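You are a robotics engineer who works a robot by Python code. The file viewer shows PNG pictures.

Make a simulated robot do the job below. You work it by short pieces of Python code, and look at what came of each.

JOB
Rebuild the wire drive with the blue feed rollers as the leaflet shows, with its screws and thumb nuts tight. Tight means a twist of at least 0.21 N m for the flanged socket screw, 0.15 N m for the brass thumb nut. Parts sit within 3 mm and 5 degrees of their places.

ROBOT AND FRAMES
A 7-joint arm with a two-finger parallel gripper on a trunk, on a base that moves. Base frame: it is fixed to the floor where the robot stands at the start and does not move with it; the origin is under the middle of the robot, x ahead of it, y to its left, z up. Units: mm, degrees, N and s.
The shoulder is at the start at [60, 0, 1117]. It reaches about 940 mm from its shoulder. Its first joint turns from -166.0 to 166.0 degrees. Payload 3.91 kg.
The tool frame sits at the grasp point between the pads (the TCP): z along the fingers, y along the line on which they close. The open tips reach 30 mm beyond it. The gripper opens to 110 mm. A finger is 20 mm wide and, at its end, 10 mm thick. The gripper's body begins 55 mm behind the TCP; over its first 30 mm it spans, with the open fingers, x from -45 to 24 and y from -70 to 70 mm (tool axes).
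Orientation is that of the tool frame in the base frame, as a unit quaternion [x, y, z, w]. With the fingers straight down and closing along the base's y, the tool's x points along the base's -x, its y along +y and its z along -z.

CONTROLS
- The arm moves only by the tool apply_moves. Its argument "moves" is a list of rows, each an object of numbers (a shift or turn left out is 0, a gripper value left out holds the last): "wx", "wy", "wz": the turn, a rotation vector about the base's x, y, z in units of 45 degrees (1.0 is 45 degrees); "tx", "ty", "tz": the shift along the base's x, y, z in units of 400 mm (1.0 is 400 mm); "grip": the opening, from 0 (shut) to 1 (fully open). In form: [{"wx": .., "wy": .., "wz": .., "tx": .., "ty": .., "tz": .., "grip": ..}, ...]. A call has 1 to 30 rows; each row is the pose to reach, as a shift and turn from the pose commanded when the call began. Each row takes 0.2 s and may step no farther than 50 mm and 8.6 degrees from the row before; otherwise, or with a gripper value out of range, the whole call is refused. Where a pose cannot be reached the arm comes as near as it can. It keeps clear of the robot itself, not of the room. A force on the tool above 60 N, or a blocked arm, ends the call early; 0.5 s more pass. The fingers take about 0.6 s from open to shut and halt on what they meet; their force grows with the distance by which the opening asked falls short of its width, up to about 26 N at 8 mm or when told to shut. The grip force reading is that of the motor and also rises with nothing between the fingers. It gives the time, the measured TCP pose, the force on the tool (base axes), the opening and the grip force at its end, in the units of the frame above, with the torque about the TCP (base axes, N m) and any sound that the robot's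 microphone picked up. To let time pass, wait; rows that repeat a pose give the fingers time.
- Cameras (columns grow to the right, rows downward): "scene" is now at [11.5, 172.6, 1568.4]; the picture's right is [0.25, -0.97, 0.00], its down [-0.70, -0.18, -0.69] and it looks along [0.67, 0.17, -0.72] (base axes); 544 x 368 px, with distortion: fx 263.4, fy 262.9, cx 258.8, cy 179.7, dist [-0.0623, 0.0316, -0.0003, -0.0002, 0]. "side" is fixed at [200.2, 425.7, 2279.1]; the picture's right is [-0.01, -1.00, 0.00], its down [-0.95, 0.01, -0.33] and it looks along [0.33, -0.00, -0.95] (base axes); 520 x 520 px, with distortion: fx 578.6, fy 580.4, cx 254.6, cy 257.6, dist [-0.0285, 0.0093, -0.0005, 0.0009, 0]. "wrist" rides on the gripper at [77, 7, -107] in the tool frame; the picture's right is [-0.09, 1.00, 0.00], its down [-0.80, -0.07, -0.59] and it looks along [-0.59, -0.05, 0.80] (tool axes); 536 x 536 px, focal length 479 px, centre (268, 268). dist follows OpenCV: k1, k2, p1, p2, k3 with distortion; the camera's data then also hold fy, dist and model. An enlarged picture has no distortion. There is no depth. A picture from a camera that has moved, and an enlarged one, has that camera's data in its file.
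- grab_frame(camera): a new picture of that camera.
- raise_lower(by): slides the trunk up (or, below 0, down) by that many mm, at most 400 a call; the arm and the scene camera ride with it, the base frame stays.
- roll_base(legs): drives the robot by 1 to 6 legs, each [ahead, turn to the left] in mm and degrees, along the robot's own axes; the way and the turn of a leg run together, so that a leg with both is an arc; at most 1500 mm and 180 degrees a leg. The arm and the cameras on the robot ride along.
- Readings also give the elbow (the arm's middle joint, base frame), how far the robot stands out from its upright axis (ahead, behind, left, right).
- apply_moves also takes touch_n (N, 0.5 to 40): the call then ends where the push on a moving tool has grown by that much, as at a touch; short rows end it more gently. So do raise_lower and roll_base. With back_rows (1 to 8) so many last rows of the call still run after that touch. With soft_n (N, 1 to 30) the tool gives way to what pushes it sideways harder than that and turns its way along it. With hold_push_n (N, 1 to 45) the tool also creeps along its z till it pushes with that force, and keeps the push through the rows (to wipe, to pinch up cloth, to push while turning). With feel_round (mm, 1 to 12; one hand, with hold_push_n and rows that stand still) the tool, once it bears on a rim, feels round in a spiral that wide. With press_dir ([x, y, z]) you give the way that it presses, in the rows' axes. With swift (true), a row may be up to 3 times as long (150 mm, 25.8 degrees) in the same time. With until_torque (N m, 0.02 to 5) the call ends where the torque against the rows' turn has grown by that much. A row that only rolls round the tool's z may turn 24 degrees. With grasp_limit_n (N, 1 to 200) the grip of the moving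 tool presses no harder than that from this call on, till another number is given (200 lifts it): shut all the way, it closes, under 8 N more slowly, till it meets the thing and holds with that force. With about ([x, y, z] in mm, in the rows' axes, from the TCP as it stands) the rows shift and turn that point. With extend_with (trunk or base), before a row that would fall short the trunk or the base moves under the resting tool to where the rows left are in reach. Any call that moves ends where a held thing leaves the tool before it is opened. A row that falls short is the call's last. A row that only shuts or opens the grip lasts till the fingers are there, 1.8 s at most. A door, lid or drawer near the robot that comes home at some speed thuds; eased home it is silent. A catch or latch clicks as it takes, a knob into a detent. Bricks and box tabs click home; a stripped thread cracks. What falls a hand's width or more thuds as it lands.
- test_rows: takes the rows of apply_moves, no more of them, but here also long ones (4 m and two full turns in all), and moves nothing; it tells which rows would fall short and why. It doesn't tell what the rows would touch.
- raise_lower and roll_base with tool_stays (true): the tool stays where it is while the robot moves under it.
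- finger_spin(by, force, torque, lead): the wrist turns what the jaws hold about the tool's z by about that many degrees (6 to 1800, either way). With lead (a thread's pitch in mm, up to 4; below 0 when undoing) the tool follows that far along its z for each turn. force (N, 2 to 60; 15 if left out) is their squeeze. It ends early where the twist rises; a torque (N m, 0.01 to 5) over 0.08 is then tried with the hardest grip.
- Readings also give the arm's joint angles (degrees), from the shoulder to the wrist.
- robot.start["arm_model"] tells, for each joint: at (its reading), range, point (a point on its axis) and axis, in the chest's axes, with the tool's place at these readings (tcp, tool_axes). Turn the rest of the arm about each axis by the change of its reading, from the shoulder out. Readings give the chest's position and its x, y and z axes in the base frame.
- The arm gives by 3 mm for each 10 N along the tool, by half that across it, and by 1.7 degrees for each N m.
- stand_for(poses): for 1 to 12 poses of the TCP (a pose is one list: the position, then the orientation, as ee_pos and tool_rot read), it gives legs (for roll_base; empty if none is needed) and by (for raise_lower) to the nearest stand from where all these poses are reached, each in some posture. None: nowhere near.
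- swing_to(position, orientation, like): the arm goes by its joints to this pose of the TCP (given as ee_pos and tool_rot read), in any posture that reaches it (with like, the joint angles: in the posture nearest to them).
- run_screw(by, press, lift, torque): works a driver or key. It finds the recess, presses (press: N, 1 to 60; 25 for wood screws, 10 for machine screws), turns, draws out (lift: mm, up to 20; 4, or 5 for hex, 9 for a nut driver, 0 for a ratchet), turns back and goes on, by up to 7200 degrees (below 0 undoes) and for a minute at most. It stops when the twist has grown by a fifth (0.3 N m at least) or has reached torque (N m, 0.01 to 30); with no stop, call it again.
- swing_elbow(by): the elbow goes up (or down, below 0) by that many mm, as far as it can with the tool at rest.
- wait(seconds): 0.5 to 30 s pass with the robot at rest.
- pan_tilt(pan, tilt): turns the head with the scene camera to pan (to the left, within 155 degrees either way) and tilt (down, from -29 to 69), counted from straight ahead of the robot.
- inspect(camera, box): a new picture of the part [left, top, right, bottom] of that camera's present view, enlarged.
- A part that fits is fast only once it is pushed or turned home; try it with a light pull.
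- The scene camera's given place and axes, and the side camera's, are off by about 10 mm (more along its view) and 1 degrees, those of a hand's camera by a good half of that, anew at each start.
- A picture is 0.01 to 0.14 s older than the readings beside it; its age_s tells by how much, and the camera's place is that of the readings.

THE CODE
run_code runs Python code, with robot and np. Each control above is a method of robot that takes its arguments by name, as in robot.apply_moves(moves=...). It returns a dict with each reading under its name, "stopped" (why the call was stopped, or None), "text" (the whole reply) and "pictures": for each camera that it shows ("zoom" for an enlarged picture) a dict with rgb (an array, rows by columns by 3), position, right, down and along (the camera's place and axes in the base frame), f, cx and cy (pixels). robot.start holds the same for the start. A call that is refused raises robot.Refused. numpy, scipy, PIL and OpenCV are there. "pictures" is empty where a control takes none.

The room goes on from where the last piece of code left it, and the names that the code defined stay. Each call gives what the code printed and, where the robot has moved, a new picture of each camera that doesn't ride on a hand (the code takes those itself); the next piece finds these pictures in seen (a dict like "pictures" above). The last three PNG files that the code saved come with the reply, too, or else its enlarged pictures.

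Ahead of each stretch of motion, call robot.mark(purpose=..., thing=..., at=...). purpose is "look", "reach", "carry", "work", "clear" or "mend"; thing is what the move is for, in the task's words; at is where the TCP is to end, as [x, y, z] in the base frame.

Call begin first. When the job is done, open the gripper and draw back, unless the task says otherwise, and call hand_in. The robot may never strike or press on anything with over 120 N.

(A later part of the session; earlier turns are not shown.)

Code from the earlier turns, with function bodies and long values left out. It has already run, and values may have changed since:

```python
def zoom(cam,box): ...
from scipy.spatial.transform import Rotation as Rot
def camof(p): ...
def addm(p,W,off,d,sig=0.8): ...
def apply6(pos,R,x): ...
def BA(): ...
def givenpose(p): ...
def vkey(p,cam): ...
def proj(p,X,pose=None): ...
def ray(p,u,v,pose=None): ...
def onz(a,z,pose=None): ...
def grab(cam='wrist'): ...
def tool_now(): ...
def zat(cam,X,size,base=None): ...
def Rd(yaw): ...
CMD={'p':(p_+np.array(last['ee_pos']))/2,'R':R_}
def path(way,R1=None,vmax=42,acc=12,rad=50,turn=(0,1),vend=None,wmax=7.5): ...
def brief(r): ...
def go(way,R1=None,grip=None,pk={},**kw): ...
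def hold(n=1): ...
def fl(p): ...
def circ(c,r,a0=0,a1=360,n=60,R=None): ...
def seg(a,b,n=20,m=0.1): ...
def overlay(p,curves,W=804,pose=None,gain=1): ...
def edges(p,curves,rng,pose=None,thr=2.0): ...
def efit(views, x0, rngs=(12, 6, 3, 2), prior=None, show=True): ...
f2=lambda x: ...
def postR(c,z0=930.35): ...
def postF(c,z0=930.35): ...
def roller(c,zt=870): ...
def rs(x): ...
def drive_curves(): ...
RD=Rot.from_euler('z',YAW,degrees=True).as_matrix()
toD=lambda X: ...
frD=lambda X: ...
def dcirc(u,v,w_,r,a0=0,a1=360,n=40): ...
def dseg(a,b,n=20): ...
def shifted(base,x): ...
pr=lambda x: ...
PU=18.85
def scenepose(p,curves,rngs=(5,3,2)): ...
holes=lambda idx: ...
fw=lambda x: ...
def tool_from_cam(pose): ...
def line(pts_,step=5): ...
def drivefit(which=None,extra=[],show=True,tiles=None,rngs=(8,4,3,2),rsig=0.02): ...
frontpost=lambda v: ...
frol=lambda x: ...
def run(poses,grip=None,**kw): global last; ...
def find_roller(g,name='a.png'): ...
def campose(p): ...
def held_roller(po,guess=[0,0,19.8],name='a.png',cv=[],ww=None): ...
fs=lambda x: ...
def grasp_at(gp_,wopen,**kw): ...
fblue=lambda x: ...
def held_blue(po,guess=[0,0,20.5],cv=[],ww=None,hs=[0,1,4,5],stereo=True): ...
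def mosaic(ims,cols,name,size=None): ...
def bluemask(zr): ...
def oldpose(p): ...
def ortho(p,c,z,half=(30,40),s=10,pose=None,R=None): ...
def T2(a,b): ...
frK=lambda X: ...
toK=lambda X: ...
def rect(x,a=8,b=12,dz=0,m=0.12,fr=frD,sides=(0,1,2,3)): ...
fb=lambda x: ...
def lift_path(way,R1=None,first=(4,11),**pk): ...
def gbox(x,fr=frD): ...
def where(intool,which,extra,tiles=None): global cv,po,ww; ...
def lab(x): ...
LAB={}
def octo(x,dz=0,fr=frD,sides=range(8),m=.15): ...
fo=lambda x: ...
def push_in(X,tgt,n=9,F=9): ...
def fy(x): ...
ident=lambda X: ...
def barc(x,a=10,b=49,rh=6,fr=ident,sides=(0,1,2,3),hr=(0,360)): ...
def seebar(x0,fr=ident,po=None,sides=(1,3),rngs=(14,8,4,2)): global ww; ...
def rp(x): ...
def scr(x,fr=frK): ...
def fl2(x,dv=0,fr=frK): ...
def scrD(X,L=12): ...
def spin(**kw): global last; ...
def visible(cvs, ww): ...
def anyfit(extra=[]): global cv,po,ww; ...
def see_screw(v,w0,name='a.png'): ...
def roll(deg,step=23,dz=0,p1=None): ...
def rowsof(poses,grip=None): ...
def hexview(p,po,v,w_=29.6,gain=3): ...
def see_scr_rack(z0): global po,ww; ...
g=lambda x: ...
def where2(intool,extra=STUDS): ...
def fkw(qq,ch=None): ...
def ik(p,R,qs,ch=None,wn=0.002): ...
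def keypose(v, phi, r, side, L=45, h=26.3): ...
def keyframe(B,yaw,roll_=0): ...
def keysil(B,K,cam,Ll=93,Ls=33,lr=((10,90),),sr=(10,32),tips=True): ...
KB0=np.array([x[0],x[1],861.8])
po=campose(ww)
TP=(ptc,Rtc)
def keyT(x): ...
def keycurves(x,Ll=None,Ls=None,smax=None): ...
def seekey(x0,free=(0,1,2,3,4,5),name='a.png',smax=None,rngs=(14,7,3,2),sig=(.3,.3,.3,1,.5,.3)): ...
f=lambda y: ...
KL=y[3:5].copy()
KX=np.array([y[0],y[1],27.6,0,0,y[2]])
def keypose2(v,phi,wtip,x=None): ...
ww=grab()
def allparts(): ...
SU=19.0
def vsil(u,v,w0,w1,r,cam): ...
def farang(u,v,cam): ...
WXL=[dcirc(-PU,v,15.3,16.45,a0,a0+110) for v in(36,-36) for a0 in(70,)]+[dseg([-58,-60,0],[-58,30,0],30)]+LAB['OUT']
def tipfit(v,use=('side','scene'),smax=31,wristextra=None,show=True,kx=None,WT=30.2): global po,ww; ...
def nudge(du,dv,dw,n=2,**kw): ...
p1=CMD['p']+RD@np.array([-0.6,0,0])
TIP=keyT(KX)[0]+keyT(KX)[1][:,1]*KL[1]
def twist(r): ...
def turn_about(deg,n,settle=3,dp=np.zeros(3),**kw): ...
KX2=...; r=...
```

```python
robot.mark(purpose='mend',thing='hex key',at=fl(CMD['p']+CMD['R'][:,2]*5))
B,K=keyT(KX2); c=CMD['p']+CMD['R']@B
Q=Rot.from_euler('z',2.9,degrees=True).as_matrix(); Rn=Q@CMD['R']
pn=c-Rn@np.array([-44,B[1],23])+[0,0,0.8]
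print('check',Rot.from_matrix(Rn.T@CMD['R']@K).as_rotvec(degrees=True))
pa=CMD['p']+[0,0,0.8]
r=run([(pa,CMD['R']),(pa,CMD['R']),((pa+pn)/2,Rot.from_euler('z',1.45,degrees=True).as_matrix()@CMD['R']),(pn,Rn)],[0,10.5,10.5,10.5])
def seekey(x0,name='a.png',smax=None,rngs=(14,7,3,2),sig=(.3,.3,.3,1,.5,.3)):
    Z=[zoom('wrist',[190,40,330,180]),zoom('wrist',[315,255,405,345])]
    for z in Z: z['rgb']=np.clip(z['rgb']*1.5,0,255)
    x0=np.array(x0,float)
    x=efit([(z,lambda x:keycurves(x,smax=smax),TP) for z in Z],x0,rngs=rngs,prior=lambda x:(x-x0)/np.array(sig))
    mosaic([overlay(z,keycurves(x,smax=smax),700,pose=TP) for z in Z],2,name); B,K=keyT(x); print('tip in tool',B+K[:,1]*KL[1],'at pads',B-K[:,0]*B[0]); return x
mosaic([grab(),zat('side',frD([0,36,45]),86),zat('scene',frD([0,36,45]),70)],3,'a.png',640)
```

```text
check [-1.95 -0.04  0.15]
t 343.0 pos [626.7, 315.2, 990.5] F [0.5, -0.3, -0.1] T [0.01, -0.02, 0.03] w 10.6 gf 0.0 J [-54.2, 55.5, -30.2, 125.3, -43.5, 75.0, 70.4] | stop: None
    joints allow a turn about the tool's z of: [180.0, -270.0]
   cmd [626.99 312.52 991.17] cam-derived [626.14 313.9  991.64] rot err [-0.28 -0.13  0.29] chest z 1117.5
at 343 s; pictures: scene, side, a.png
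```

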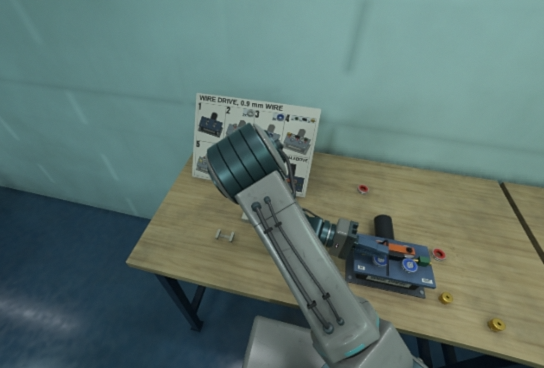

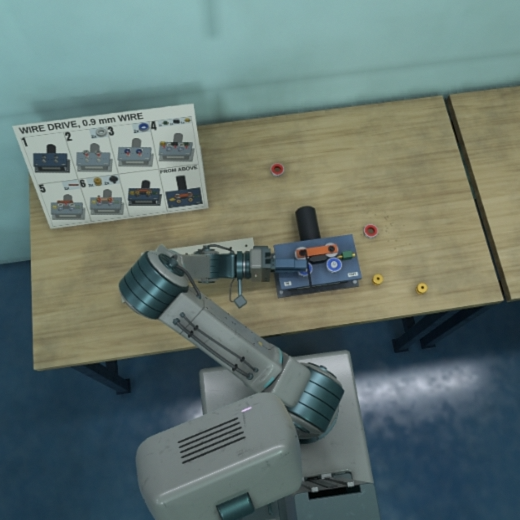

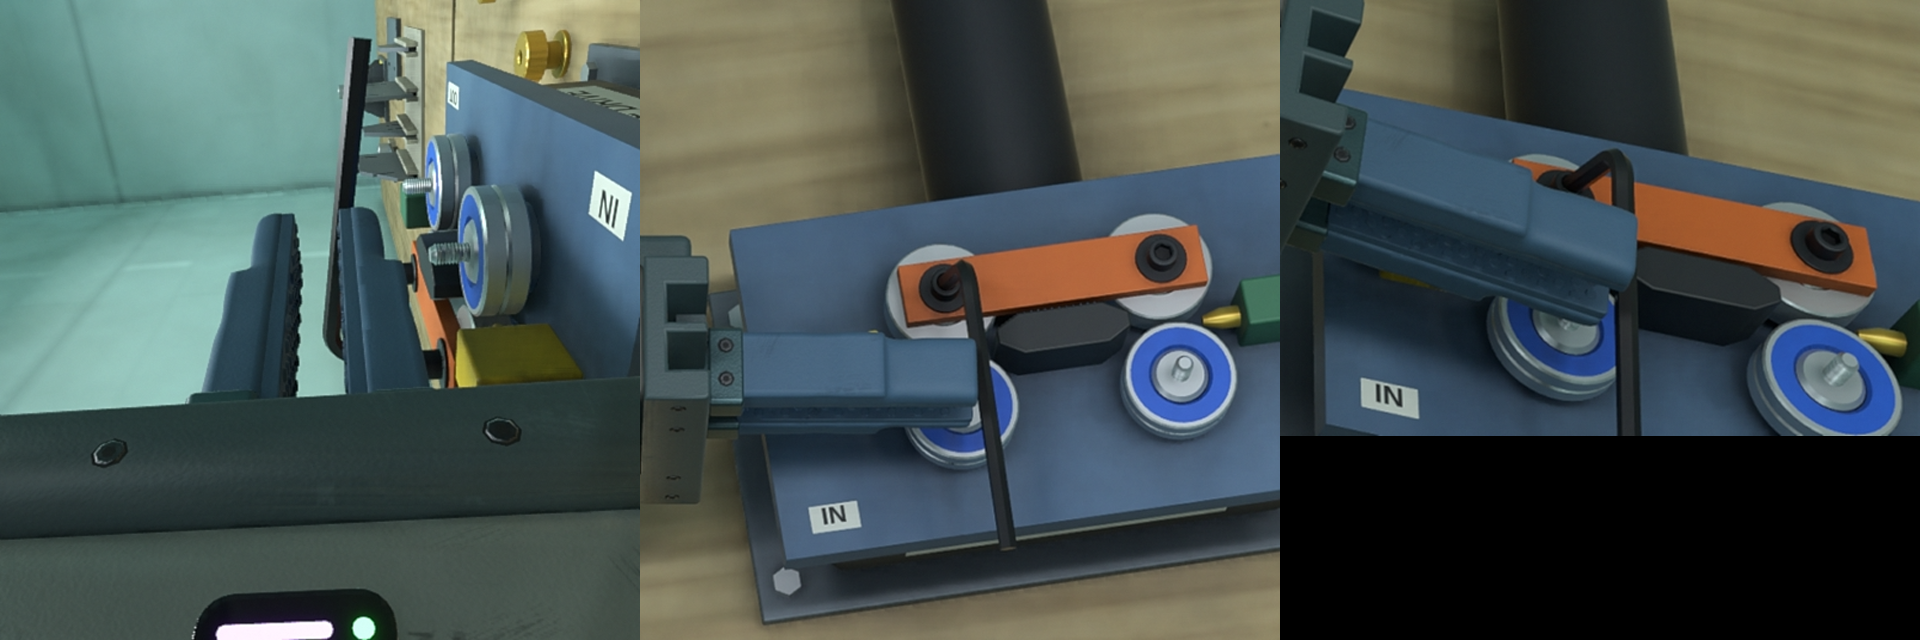

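```python
def handfit(v,extra):
    global ww,po
    ww=grab(); base=campose(ww)
    far=visible(vsil(SU,v,26.8,29.3,4.87,base[0])+vsil(SU,-v,26.8,29.3,4.87,base[0])+extra,ww)
    Z=[zoom('wrist',[300,0,536,236]),zoom('wrist',[300,110,536,346])]
    g=lambda x:shifted(base,x)
    x=efit([(z,lambda x:far,g) for z in Z],np.zeros(6),rngs=(10,6,4,3,2),prior=lambda x:list(x[3:]/.02)+list(x[:3]/2))
    po=g(x); return tool_from_cam(po)
tp,tR=handfit(36,WXL+LAB['IN']); print(toD(tp))
zs_=zat('side',frD([0,20,45]),86); zc_=zat('scene',frD([-15,20,45]),80)
SP={}
for n_,z in(('side',zs_),('scene',zc_)):
    a2=farang(SU,-36,campose(z)[0]); SP[n_]=scenepose(z,[dcirc(SU,-36,22.6,8.5,a2+100,a2+260),dcirc(-PU,-36,27.7,2.0),dcirc(-PU,-36,15.3,16.45)],rngs=(3,2))
zw_=zoom('wrist',[150,20,470,340])
mosaic([overlay(zw_,[],900,gain=1.5),overlay(zs_,[],900,gain=1.5),overlay(zc_,[],900,gain=1.5),overlay(zoom('wrist',[300,250,390,340]),[],900,gain=2)],2,'a.png')
```

```text
fit [-2.31  2.91  1.17  0.3   0.    0.44] n 324 inl 0.92 med 0.28
[-22.79  71.22  60.11]
fit [ 0.01 -0.01] n 120 inl 0.99 med 0.27
fit [ 0.02 -0.02] n 120 inl 1.0 med 0.29
at 343 s; pictures: a.png
```

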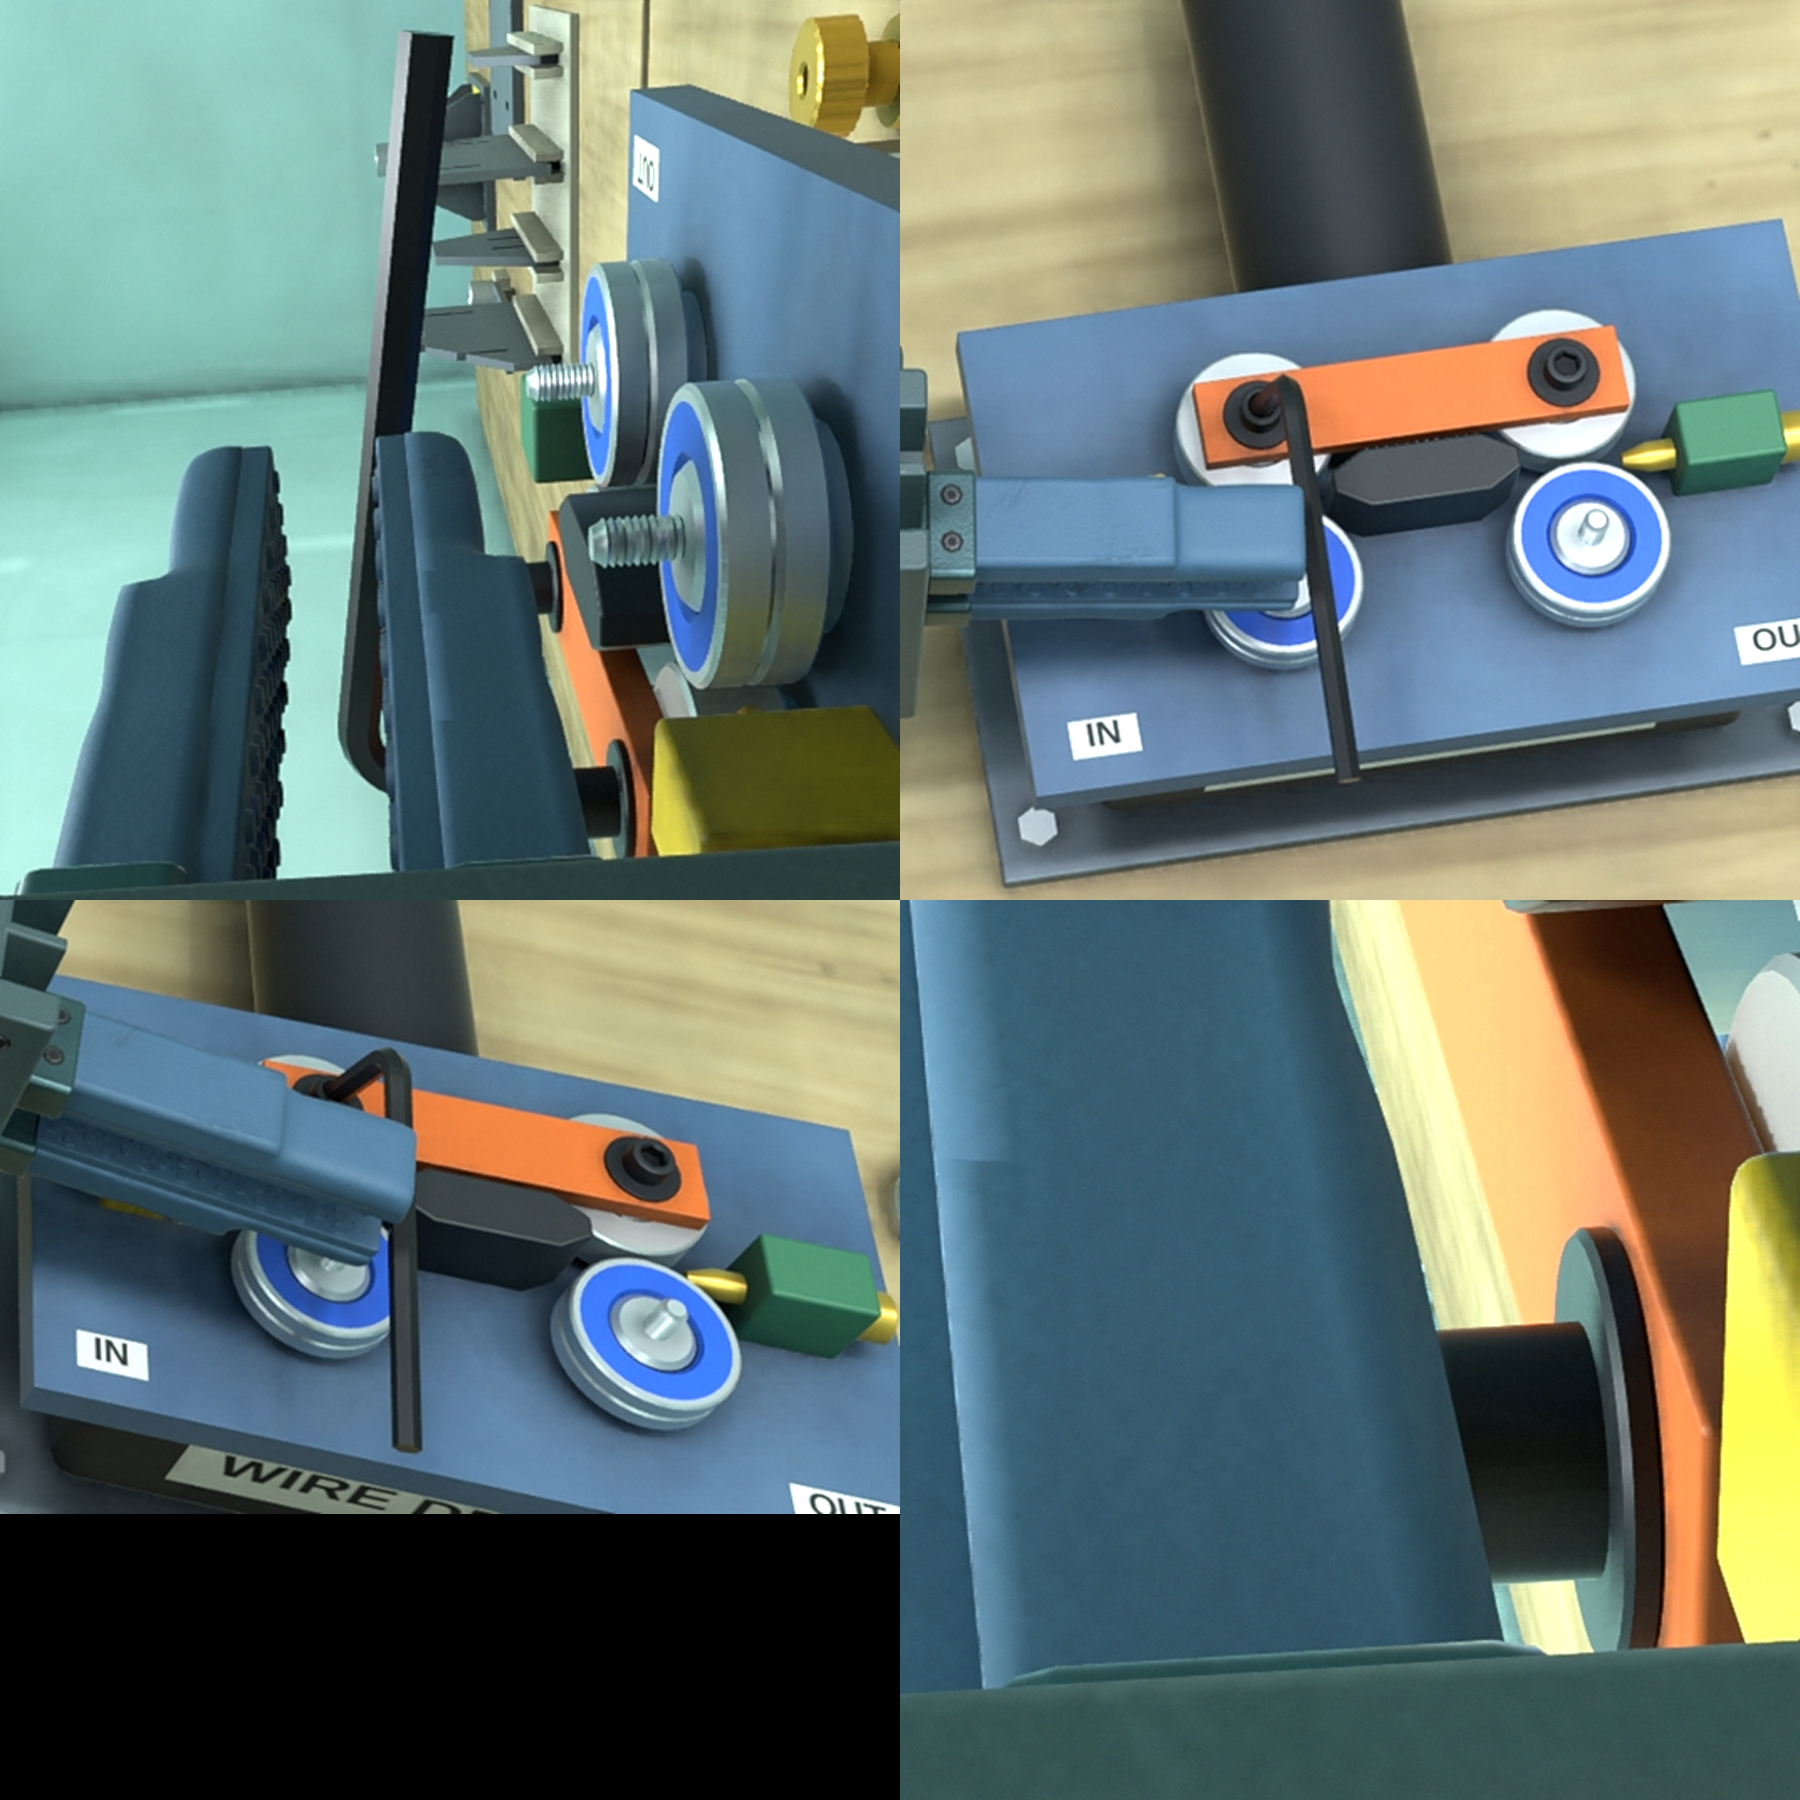

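```python
print(CMD, TIP, KX, KX2)
print(tp, toD(tp)); print(tR)
from PIL import Image
mosaic([zs_['rgb'],zc_['rgb'],zw_['rgb']],3,'m.png',600)
```

```text
{'p': array([626.99, 312.52, 991.17]), 'R': array([[-1.  , -0.  , -0.02],
       [ 0.02,  0.  , -1.  ],
       [ 0.  , -1.  ,  0.  ]])} [-44.26  32.5   27.6 ] [-44.2   -0.29  27.6    0.     0.     0.11] [-44.08  -0.38  26.11  -1.95  -2.94   0.1 ]
[624.71 317.36 992.22] [-22.79  71.22  60.11]
[[-1.    0.   -0.01]
 [ 0.01  0.   -1.  ]
 [-0.   -1.   -0.  ]]
at 343 s; pictures: m.png
```

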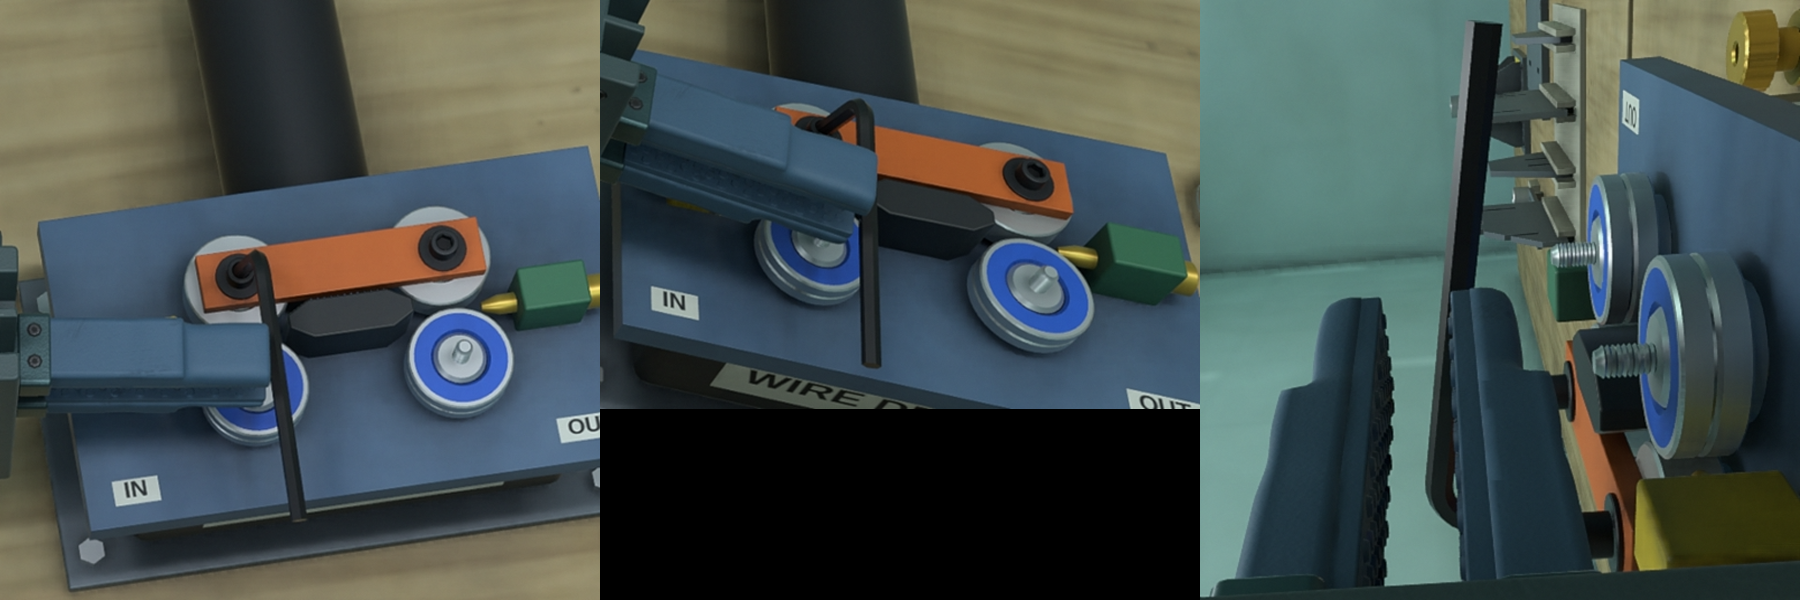

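```python
def keyD(x):
    # x: tip (drive u,v,w), rotvec deg (drive axes) applied on the upright key with lever angle 180
    K0=np.c_[[-1,0,0],[0,0,-1],np.cross([-1,0,0],[0,0,-1])]
    K=RD@Rot.from_rotvec(np.radians(x[3:6])).as_matrix()@K0
    return frD(x[:3])-K[:,1]*KL[1],K
x0=np.array([19,36,27,12,-10,0.])
vs=[(zs_,SP['side']),(zc_,SP['scene']),(zw_,po)]
mosaic([overlay(p,keysil(*keyD(x0),q[0],KL[0],KL[1]),900,pose=q,gain=1.5) for p,q in vs],2,'m.png')
```

```text
at 343 s; pictures: m.png
```

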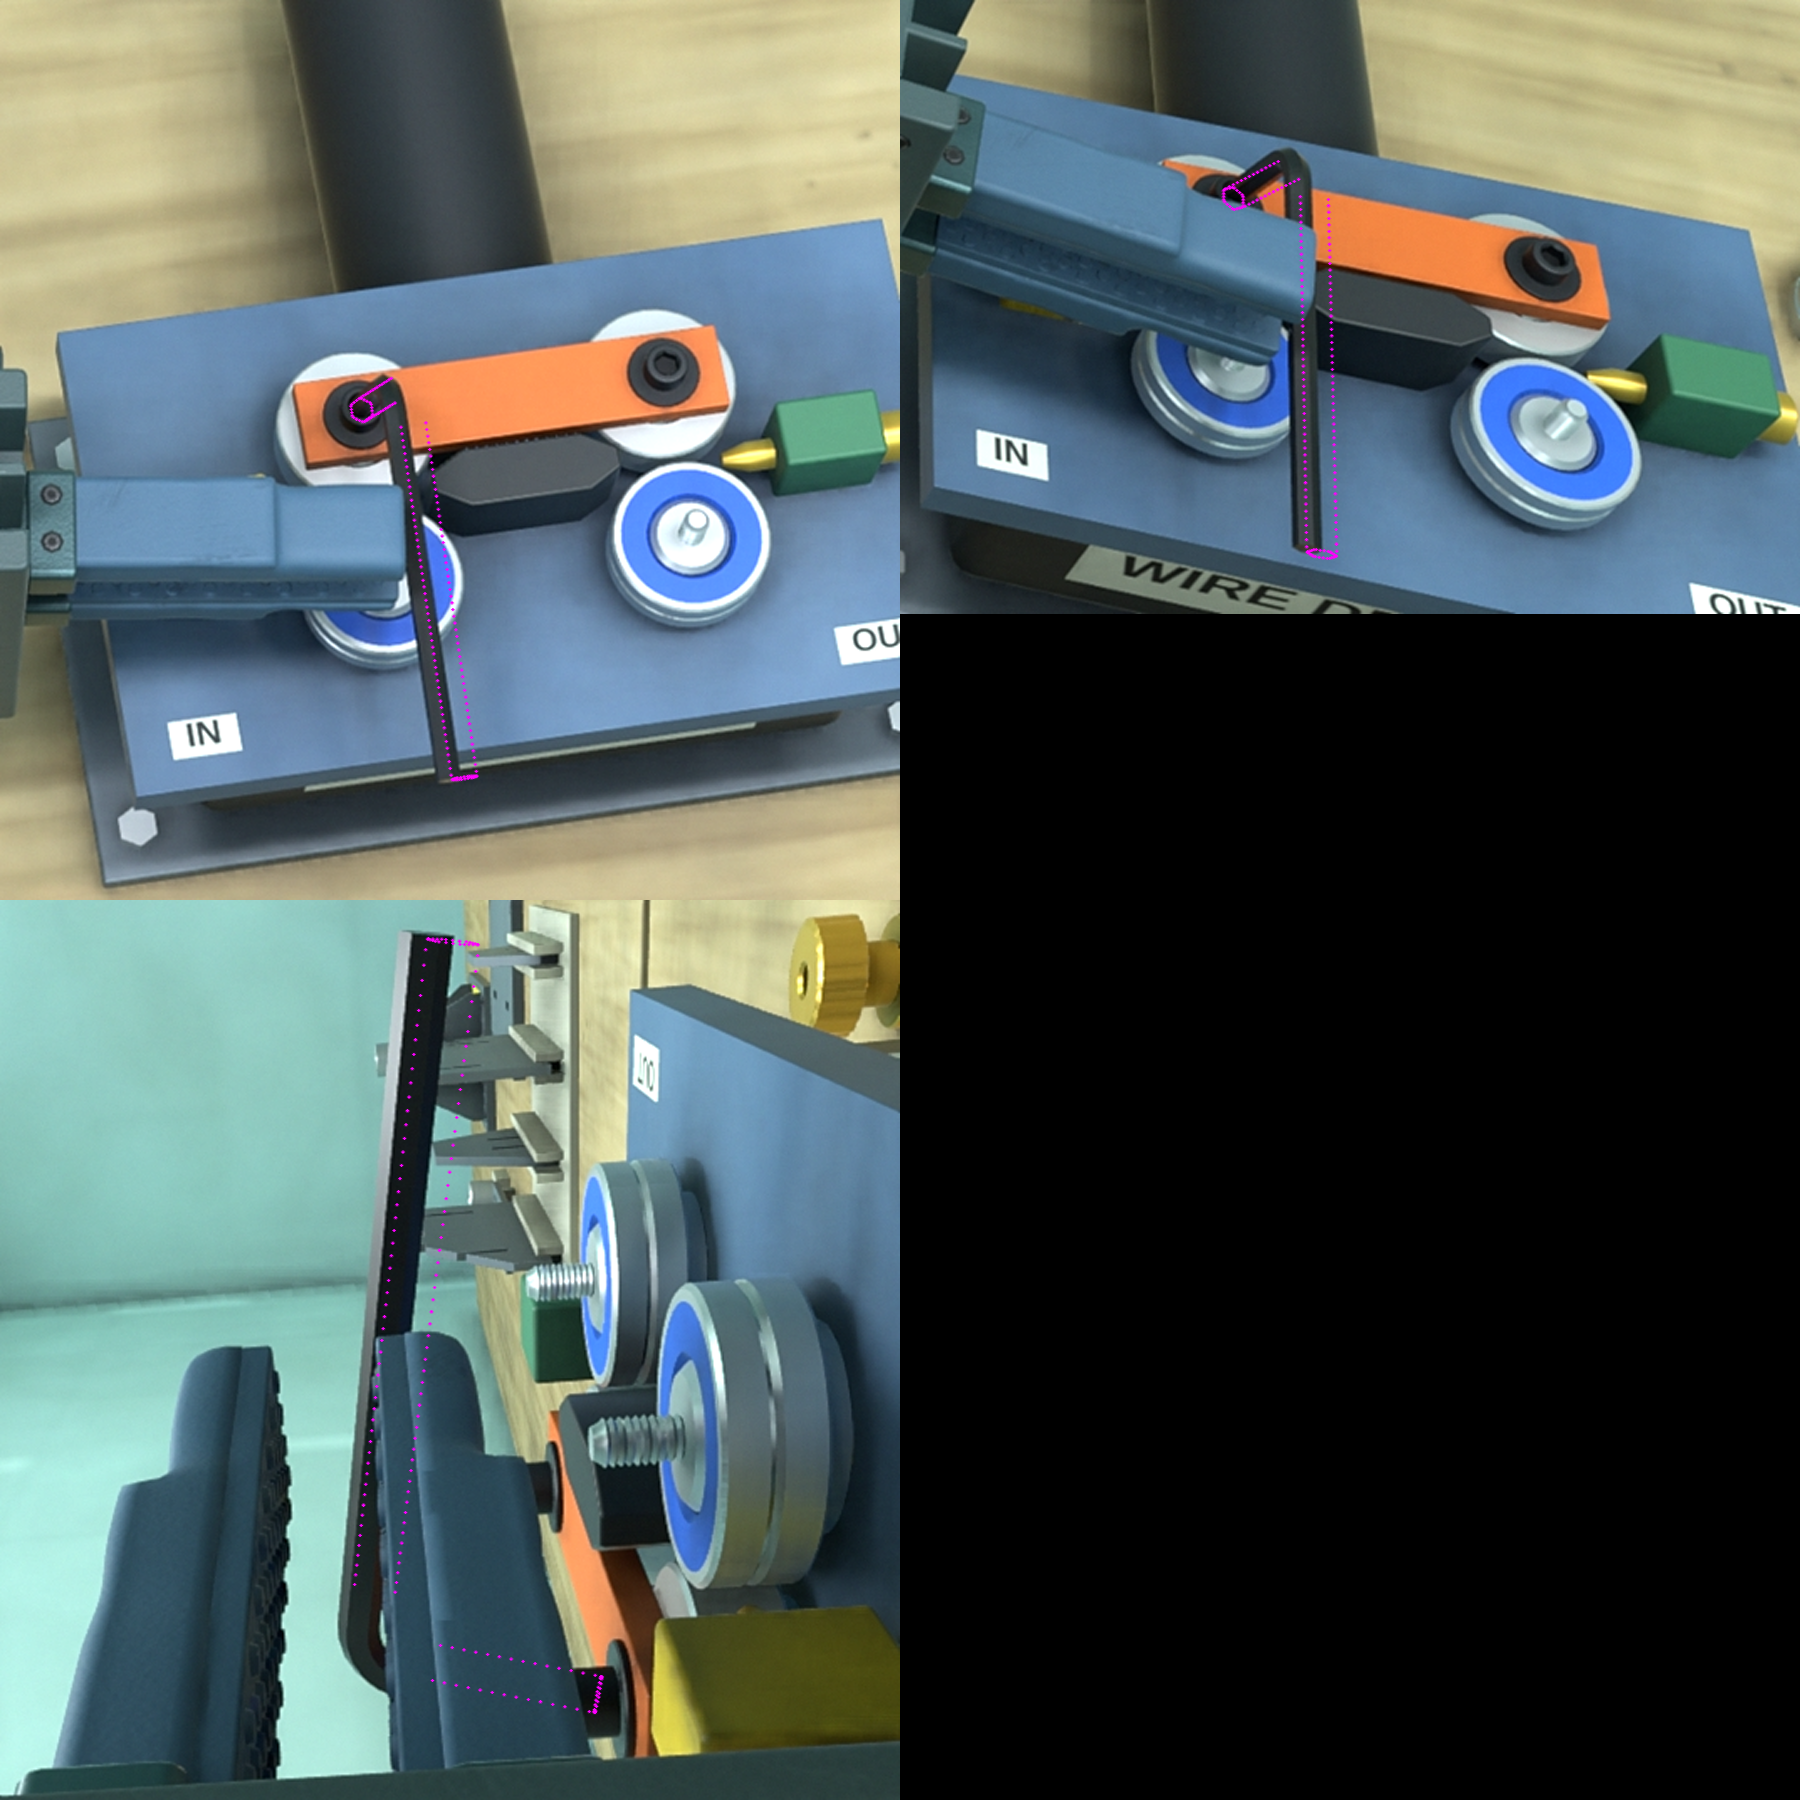

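```python
x0=np.array([19,36,27,8,-8,0.])
def kc(name,cam):
    if name=='side': return lambda x:keysil(*keyD(x),cam,KL[0],KL[1],lr=((5,14),(58,88)),sr=(8,20),tips=False)[:4]
    if name=='scene': return lambda x:keysil(*keyD(x),cam,KL[0],KL[1],lr=((5,20),(58,88)),sr=(8,20),tips=False)
    return lambda x:keysil(*keyD(x),cam,KL[0],KL[1],lr=((55,89),),sr=(8,20),tips=False)[:2]+[min(keysil(*keyD(x),cam,KL[0],KL[1],lr=((8,45),),tips=False)[:2],key=lambda c:-c[:,2].mean())]
V=[(zs_,kc('side',SP['side'][0]),SP['side']),(zc_,kc('scene',SP['scene'][0]),SP['scene']),(zw_,kc('w',po[0]),po)]
xk=efit(V,x0,rngs=(10,6,4,3,2),prior=lambda x:list((x[:3]-x0[:3])/[.3,.3,.5]))
B,K=keyD(xk); print('bend',toD(B),'lever dir',RD.T@K[:,0],'short',RD.T@K[:,1])
for s in (0,34,44,54,70,80,91): 
    X=B+K[:,0]*s; print(s,'drive',toD(X),'tool',tR.T@(X-tp))
mosaic([overlay(p,keysil(*keyD(xk),q[0],KL[0],KL[1]),900,pose=q,gain=1.5) for p,q in vs],2,'m.png')
```

```text
fit [18.98 36.03 28.21  4.49 -9.1  -0.55] n 195 inl 0.98 med 0.22
bend [13.79 33.49 60.48] lever dir [-0.99  0.02 -0.16] short [ 0.16  0.08 -0.98]
0 drive [13.79 33.49 60.48] tool [-41.4   -0.37  32.36]
34 drive [-19.78  34.03  55.13] tool [-8.07  4.97 36.43]
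44 drive [-29.66  34.19  53.55] tool [ 1.73  6.55 37.62]
54 drive [-39.53  34.34  51.98] tool [11.54  8.12 38.82]
70 drive [-55.33  34.6   49.45] tool [27.22 10.63 40.74]
80 drive [-65.2   34.75  47.88] tool [37.02 12.21 41.93]
91 drive [-76.07  34.93  46.15] tool [47.81 13.94 43.25]
at 343 s; pictures: m.png
```

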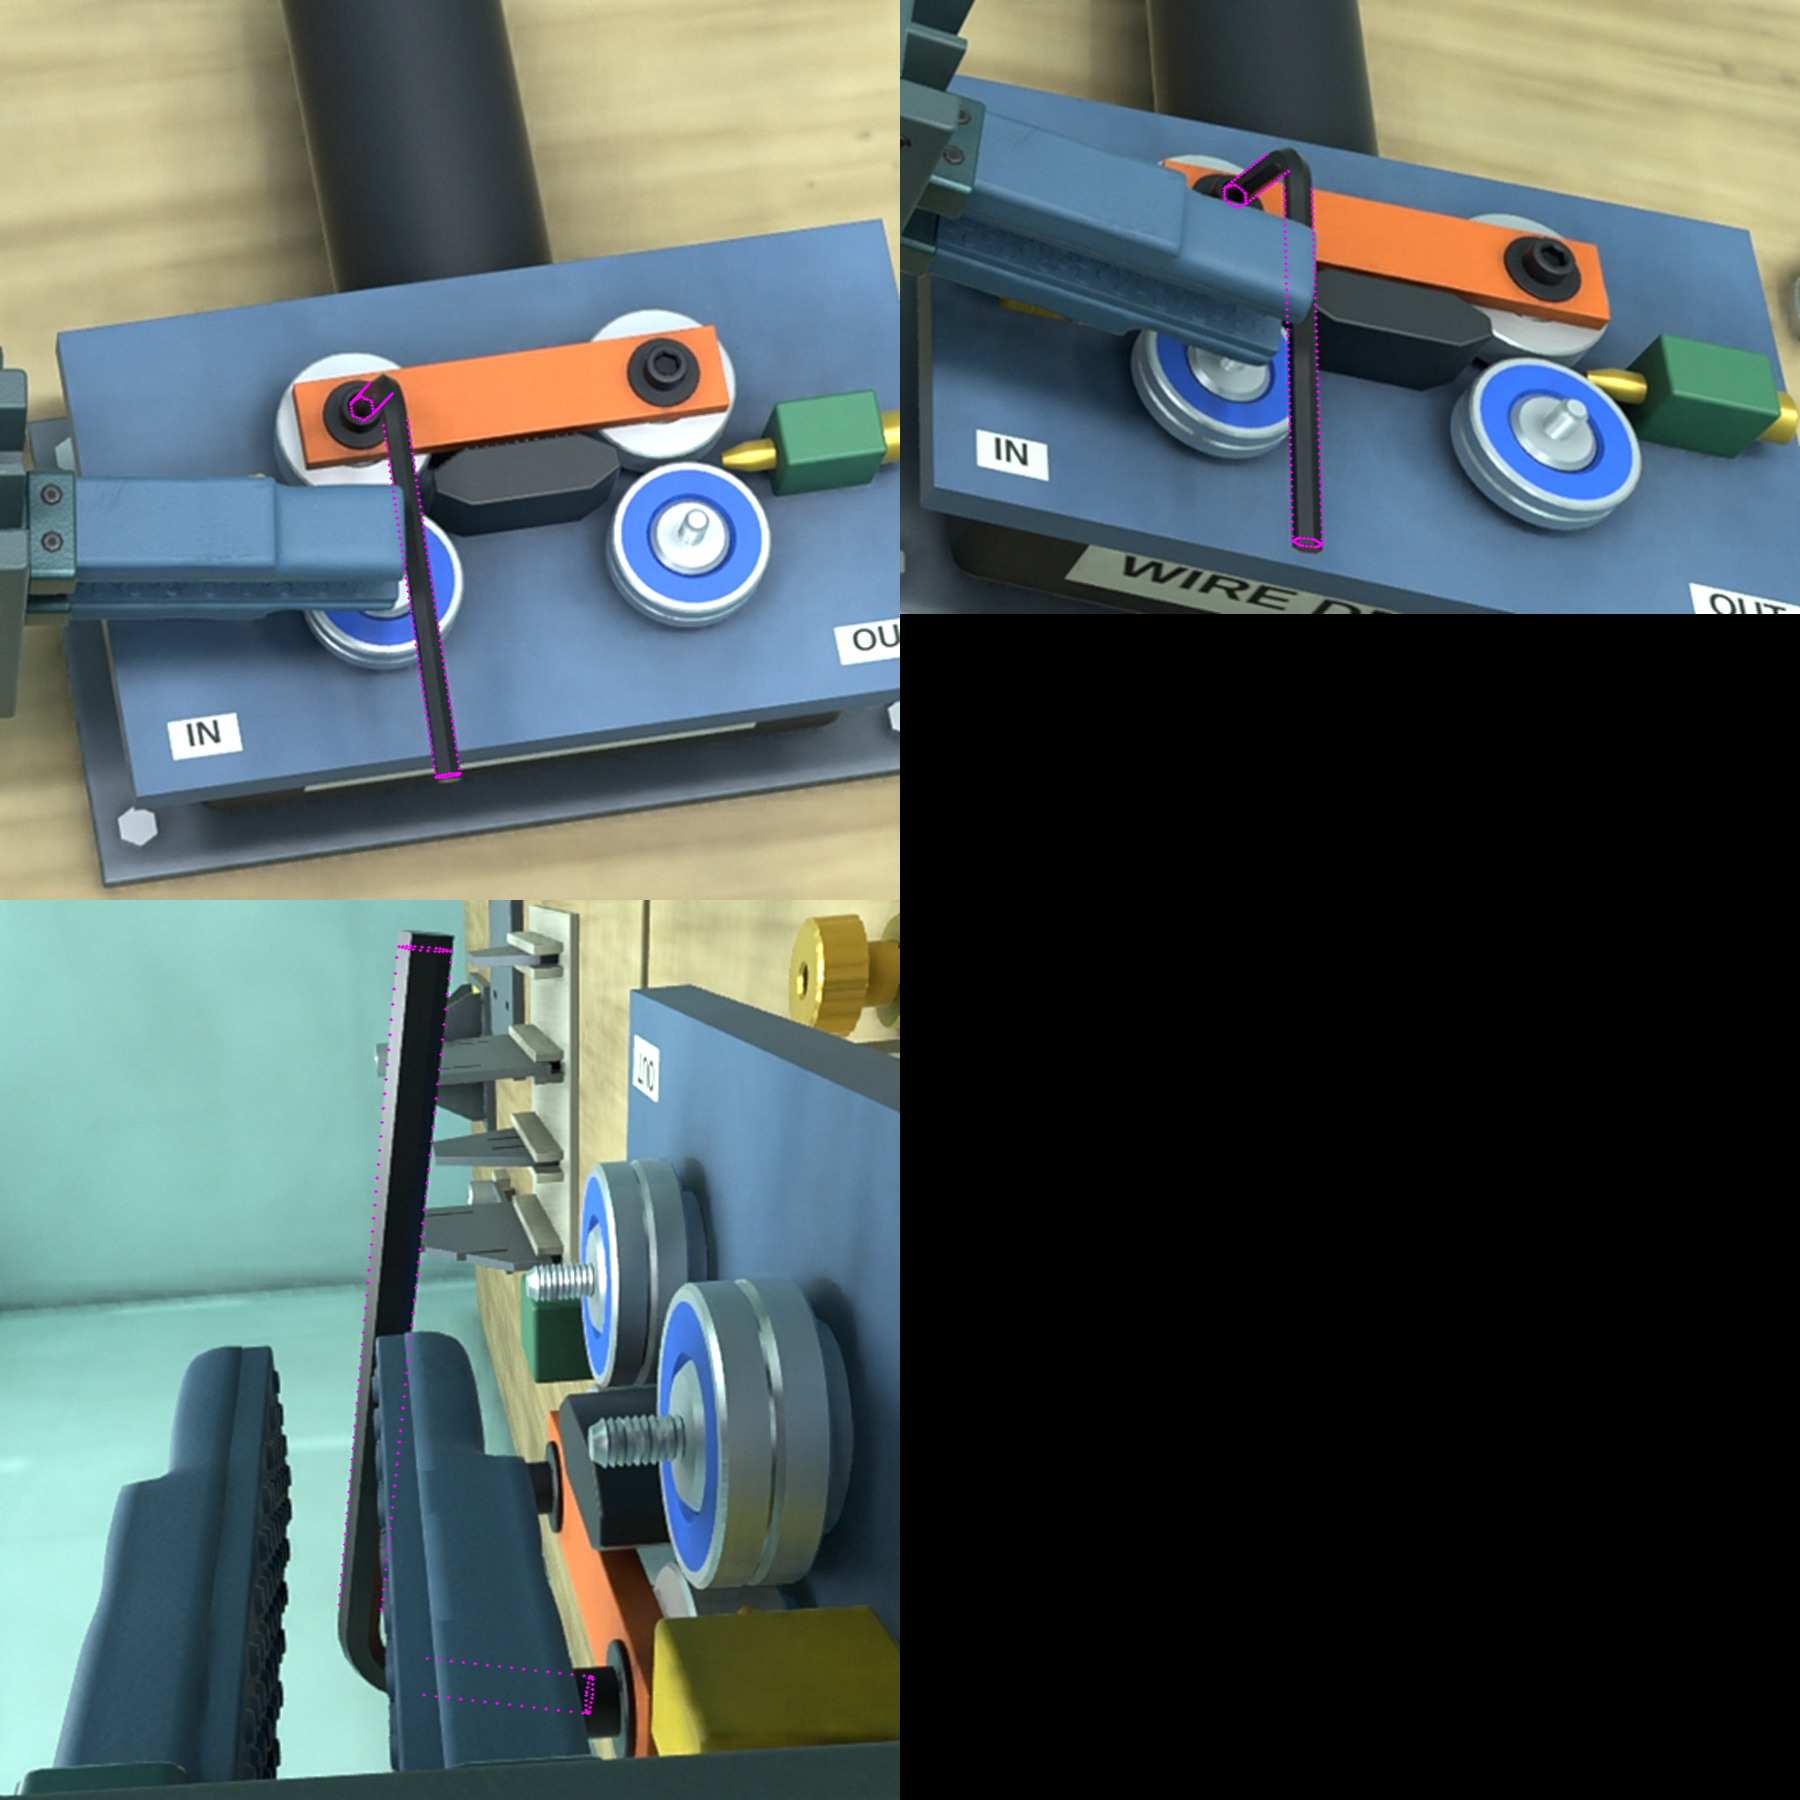

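```python
za=zoom('wrist',[210,0,310,100]); r0=robot.wait(seconds=1.0); zb=zoom('wrist',[210,0,310,100])
print(r0['text'][:900])
def edgepos(z):
    g=np.asarray(z['rgb']).astype(float).mean(2); H=g.shape[0]
    return g
ga,gb=edgepos(za),edgepos(zb)
mosaic([za['rgb'],zb['rgb'],np.repeat(np.clip(128+4*(gb-ga),0,255).astype(np.uint8)[...,None],3,2)],3,'m.png',536)
print([ (j['range']) for j in robot.start['arm_model']['joints']] if 'joints' in robot.start['arm_model'] else robot.start['arm_model'])
```

```text
t: 344.0
ee_pos: [626.6, 315.2, 990.4]
tool_rot: [-0.004, -0.705, 0.709, 0.005]
wrist_force: [-0.5, 0.6, -0.6]
mean force: [-0.14, 0.38, -0.05]
ft_torque: [-0.02, 0.0, 0.02]
width: 10.6
gripper_force: 0.2
joint angles: [-54.2, 55.5, -30.2, 125.3, -43.5, 75.0, 70.3]
elbow: [489.7, 589.1, 1307.3]
trunk travel left (down, up): [-563.0, 47.0]
robot x, y, heading: [252.4, 302.5, 6.5]
stands out: [455.0, 257.0, 339.0, 258.0]
chest position: [251.1, 300.2, 1117.5]
chest axes: [[0.9935, 0.1135, 0.0], [-0.1135, 0.9935, -0.0002], [0.0, 0.0002, 1.0]]
head pan, tilt: [14.3, 46.2]
{'at': [-7.04, 0.23, 7.81, 113.71, -0.04, 66.06, 14.87], 'range': [[-164.0, 164.0], [-84.0, 118.0], [-147.0, 147.0], [2.0, 147.0], [-164.0, 164.0], [-115.0, 115.0], [-172.0, 172.0]], 'point': [[60.0, -0.1, -159.9], [60.0, -0.1, 0.1], [60.4, -0.1, 114.1], [98.0, 9.7, 379.9], [211.8, 39.9, 369.0], [422.1, 95.7, 272.5], [422.1, 95.7, 202.5]], 'axis': [[0.0, 0.0001, -1.0], [-0.1226, 0.9925, 0.0001], [0.004, 0.0004, 1.0], [-0.2563, 0.9666, 0.0006], [0.8834, 0.2345, -0.4057], [-0.2566, 0.9665, 0.0], [0.0001, 0.0, -1.0]], 'slides': [False, False, False, False, False, False, False], 'tcp': [422.1, 95.7, 67.5], 'tool_axes': [[-1.0, 0.0001, -0.0001], [0.0001, 1.0, 0.0], [0.0001, 0.0, -1.0]]}
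at 344 s; pictures: scene, side, m.png
```

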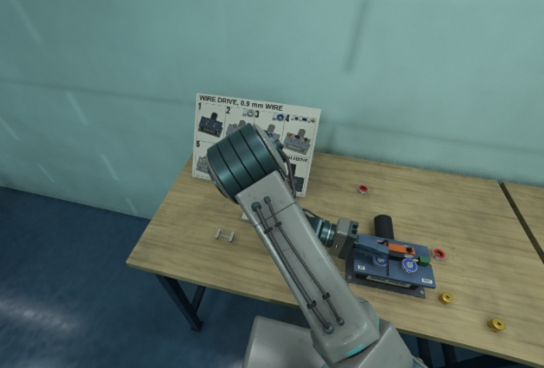

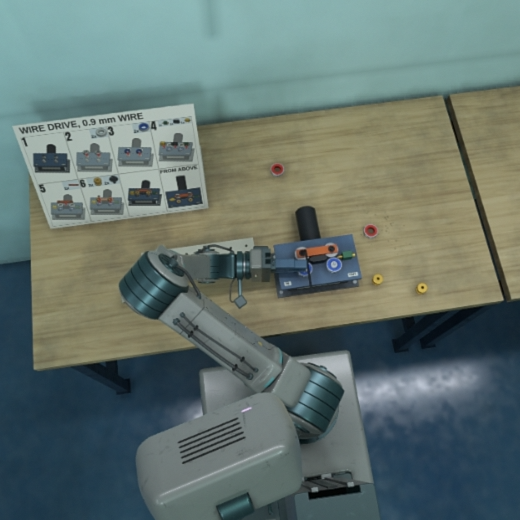

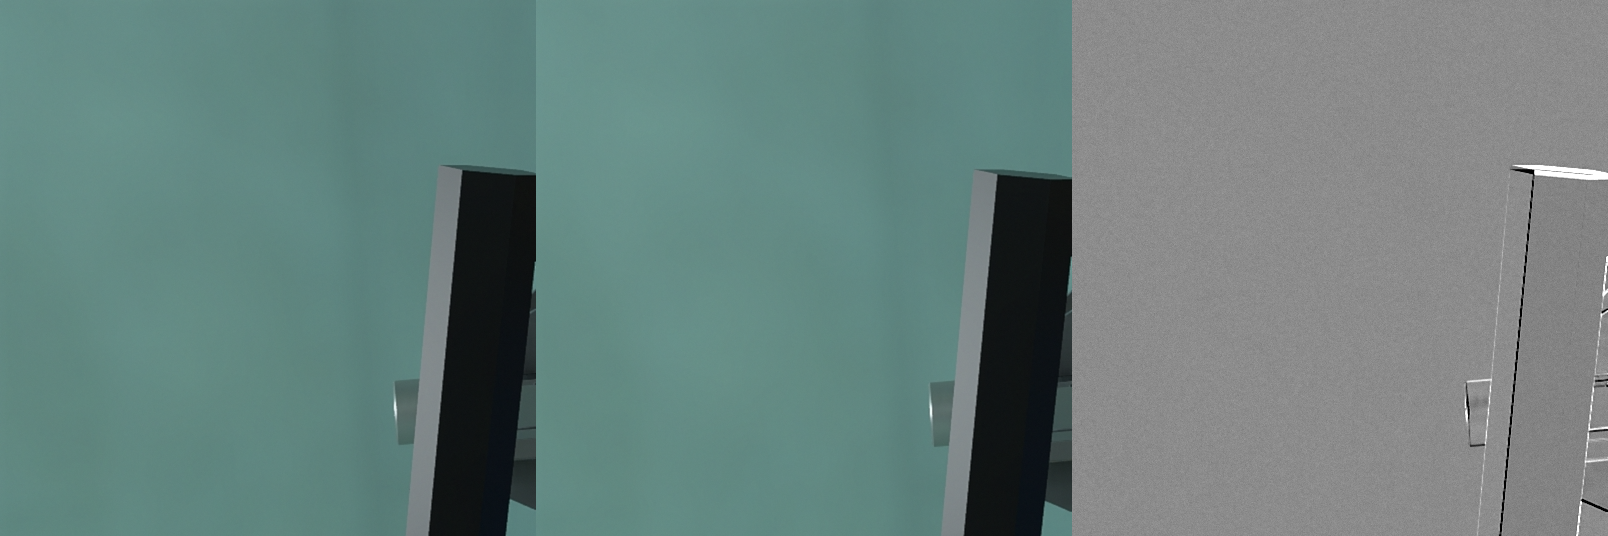

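```python
BT=np.array([-7.5,0,20.])   # bend in the tool for the grip from above
KT=np.c_[[1,0,0],[0,0,1],[0,-1,0]].astype(float)  # key axes in the tool
B,K=keyD([18.6,36,27.9,0,-9.3,-0.8])
Rg=K@KT.T; pg=B-Rg@BT; ph=pg-Rg[:,2]*28
print(toD(pg),toD(ph)); print(RD.T@Rg)
ps=path([frD([-18,84,100]),ph],Rg,acc=5,vmax=20,rad=30,turn=(0.05,1),wmax=8)
Bk,Kk=keyD(xk); KP=np.r_[seg(Bk,Bk+Kk[:,0]*92,40,0),seg(Bk,Bk+Kk[:,1]*33,15,0)]
def boxd(Q,lo,hi): return np.linalg.norm(np.maximum(np.maximum(lo-Q,Q-hi),0),axis=1).min()
for p,R in ps:
    Q=(KP-p)@R; print(toD(p),round(boxd(Q,np.array([-11,-25,-55]),np.array([11,25,34])),1))
print(robot.test_rows(moves=rowsof(ps,24))['text'])
# lay-down pose
K0=Rd(71.2); hinge=K0[:,0]*KL[0]-K0[:,1]*KL[1]; hinge/=np.linalg.norm(hinge); tip0=KB0+K0[:,1]*KL[1]
def laypose(th,BT=BT,KT=KT):
    for s in(1,-1):
        Q=Rot.from_rotvec(hinge*np.radians(90-th)*s).as_matrix(); Bn=tip0+Q@(KB0-tip0)
        if Bn[2]>KB0[2]: R=Q@K0@KT.T; return Bn-R@BT,R
pl,Rl=laypose(45); print(pl,Rl)
print(robot.test_rows(moves=rowsof([(ph,Rg),(pl+[0,0,150],Rl),(pl,Rl)],24))['text'])
```

```text
[ 2.67 36.16 78.78] [ -1.86  36.2  106.41]
[[-0.99  0.01  0.16]
 [ 0.01  1.   -0.  ]
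 [-0.16  0.   -0.99]]
[-21.05  66.76  60.54] 0.0
[-20.82  68.05  63.49] 0.0
[-20.48  69.99  67.93] 2.0
[-20.02  72.57  73.84] 6.7
[-19.56  75.14  79.75] 12.0
[-18.87  77.09  85.86] 17.2
[-17.57  77.21  92.15] 21.3
[-15.54  74.3   97.45] 22.7
[-13.29  69.3  100.78] 21.7
[-11.11  63.51 102.6 ] 19.6
[ -9.04  57.46 103.56] 17.3
[ -6.99  51.39 104.38] 15.4
[ -4.93  45.31 105.19] 14.2
[ -3.39  40.75 105.8 ] 13.8
[ -2.37  37.71 106.21] 13.8
[ -1.86  36.2  106.41] 13.8
every row is in reach
[557.38 873.4  895.12] [[-0.22 -0.71 -0.67]
 [-0.94 -0.01  0.33]
 [-0.24  0.71 -0.67]]
every row is in reach
at 344 s; pictures: scene, side
```

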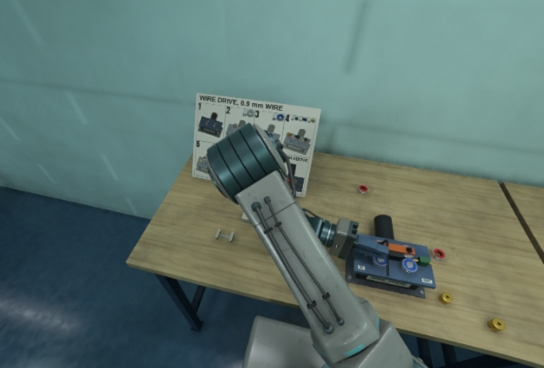

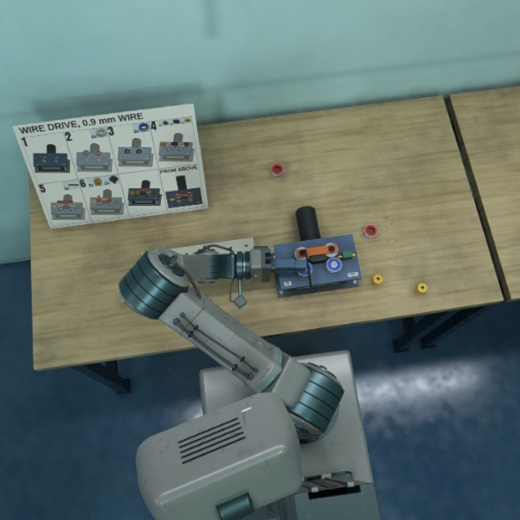

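```python
robot.mark(purpose='mend',thing='hex key',at=[float(a) for a in pg])
ps=path([frD([-20,82,68]),frD([-12,76,104]),ph],Rg,acc=5,vmax=20,rad=30,turn=(0.05,1),wmax=8)
off=tp-CMD['p']
print([round(boxd((KP-p-off*(1-i/len(ps)))@R,np.array([-11,-25,-55]),np.array([11,25,31])),1) for i,(p,R) in enumerate(ps)])
r=run(ps,[10.6]*3+[24]*(len(ps)-3))
w=grab(); mosaic([w['rgb'],zat('side',frD([0,20,40]),86)['rgb'],zat('scene',frD([0,20,40]),80)['rgb']],3,'m.png',600)
```

```text
[np.float64(6.4), np.float64(9.2), np.float64(14.0), np.float64(18.9), np.float64(21.9), np.float64(24.2), np.float64(26.3), np.float64(27.6), np.float64(27.4), np.float64(25.9), np.float64(23.3), np.float64(20.5), np.float64(18.5), np.float64(17.5), np.float64(17.1), np.float64(16.9)]
t 347.5 pos [650.3, 287.2, 1037.6] F [0.6, 0.0, 0.8] T [-0.03, 0.04, 0.05] w 23.8 gf 0.1 J [-17.6, 4.4, -29.2, 138.6, 8.0, 28.4, -17.8] | stop: None
    joints allow a turn about the tool's z of: [250.0, -150.0]
   cmd [ 650.06  285.39 1038.52] cam-derived [ 650.34  287.81 1037.62] rot err [-0.25 -0.27 -0.69] chest z 1117.5
at 348 s; pictures: scene, side, m.png
```

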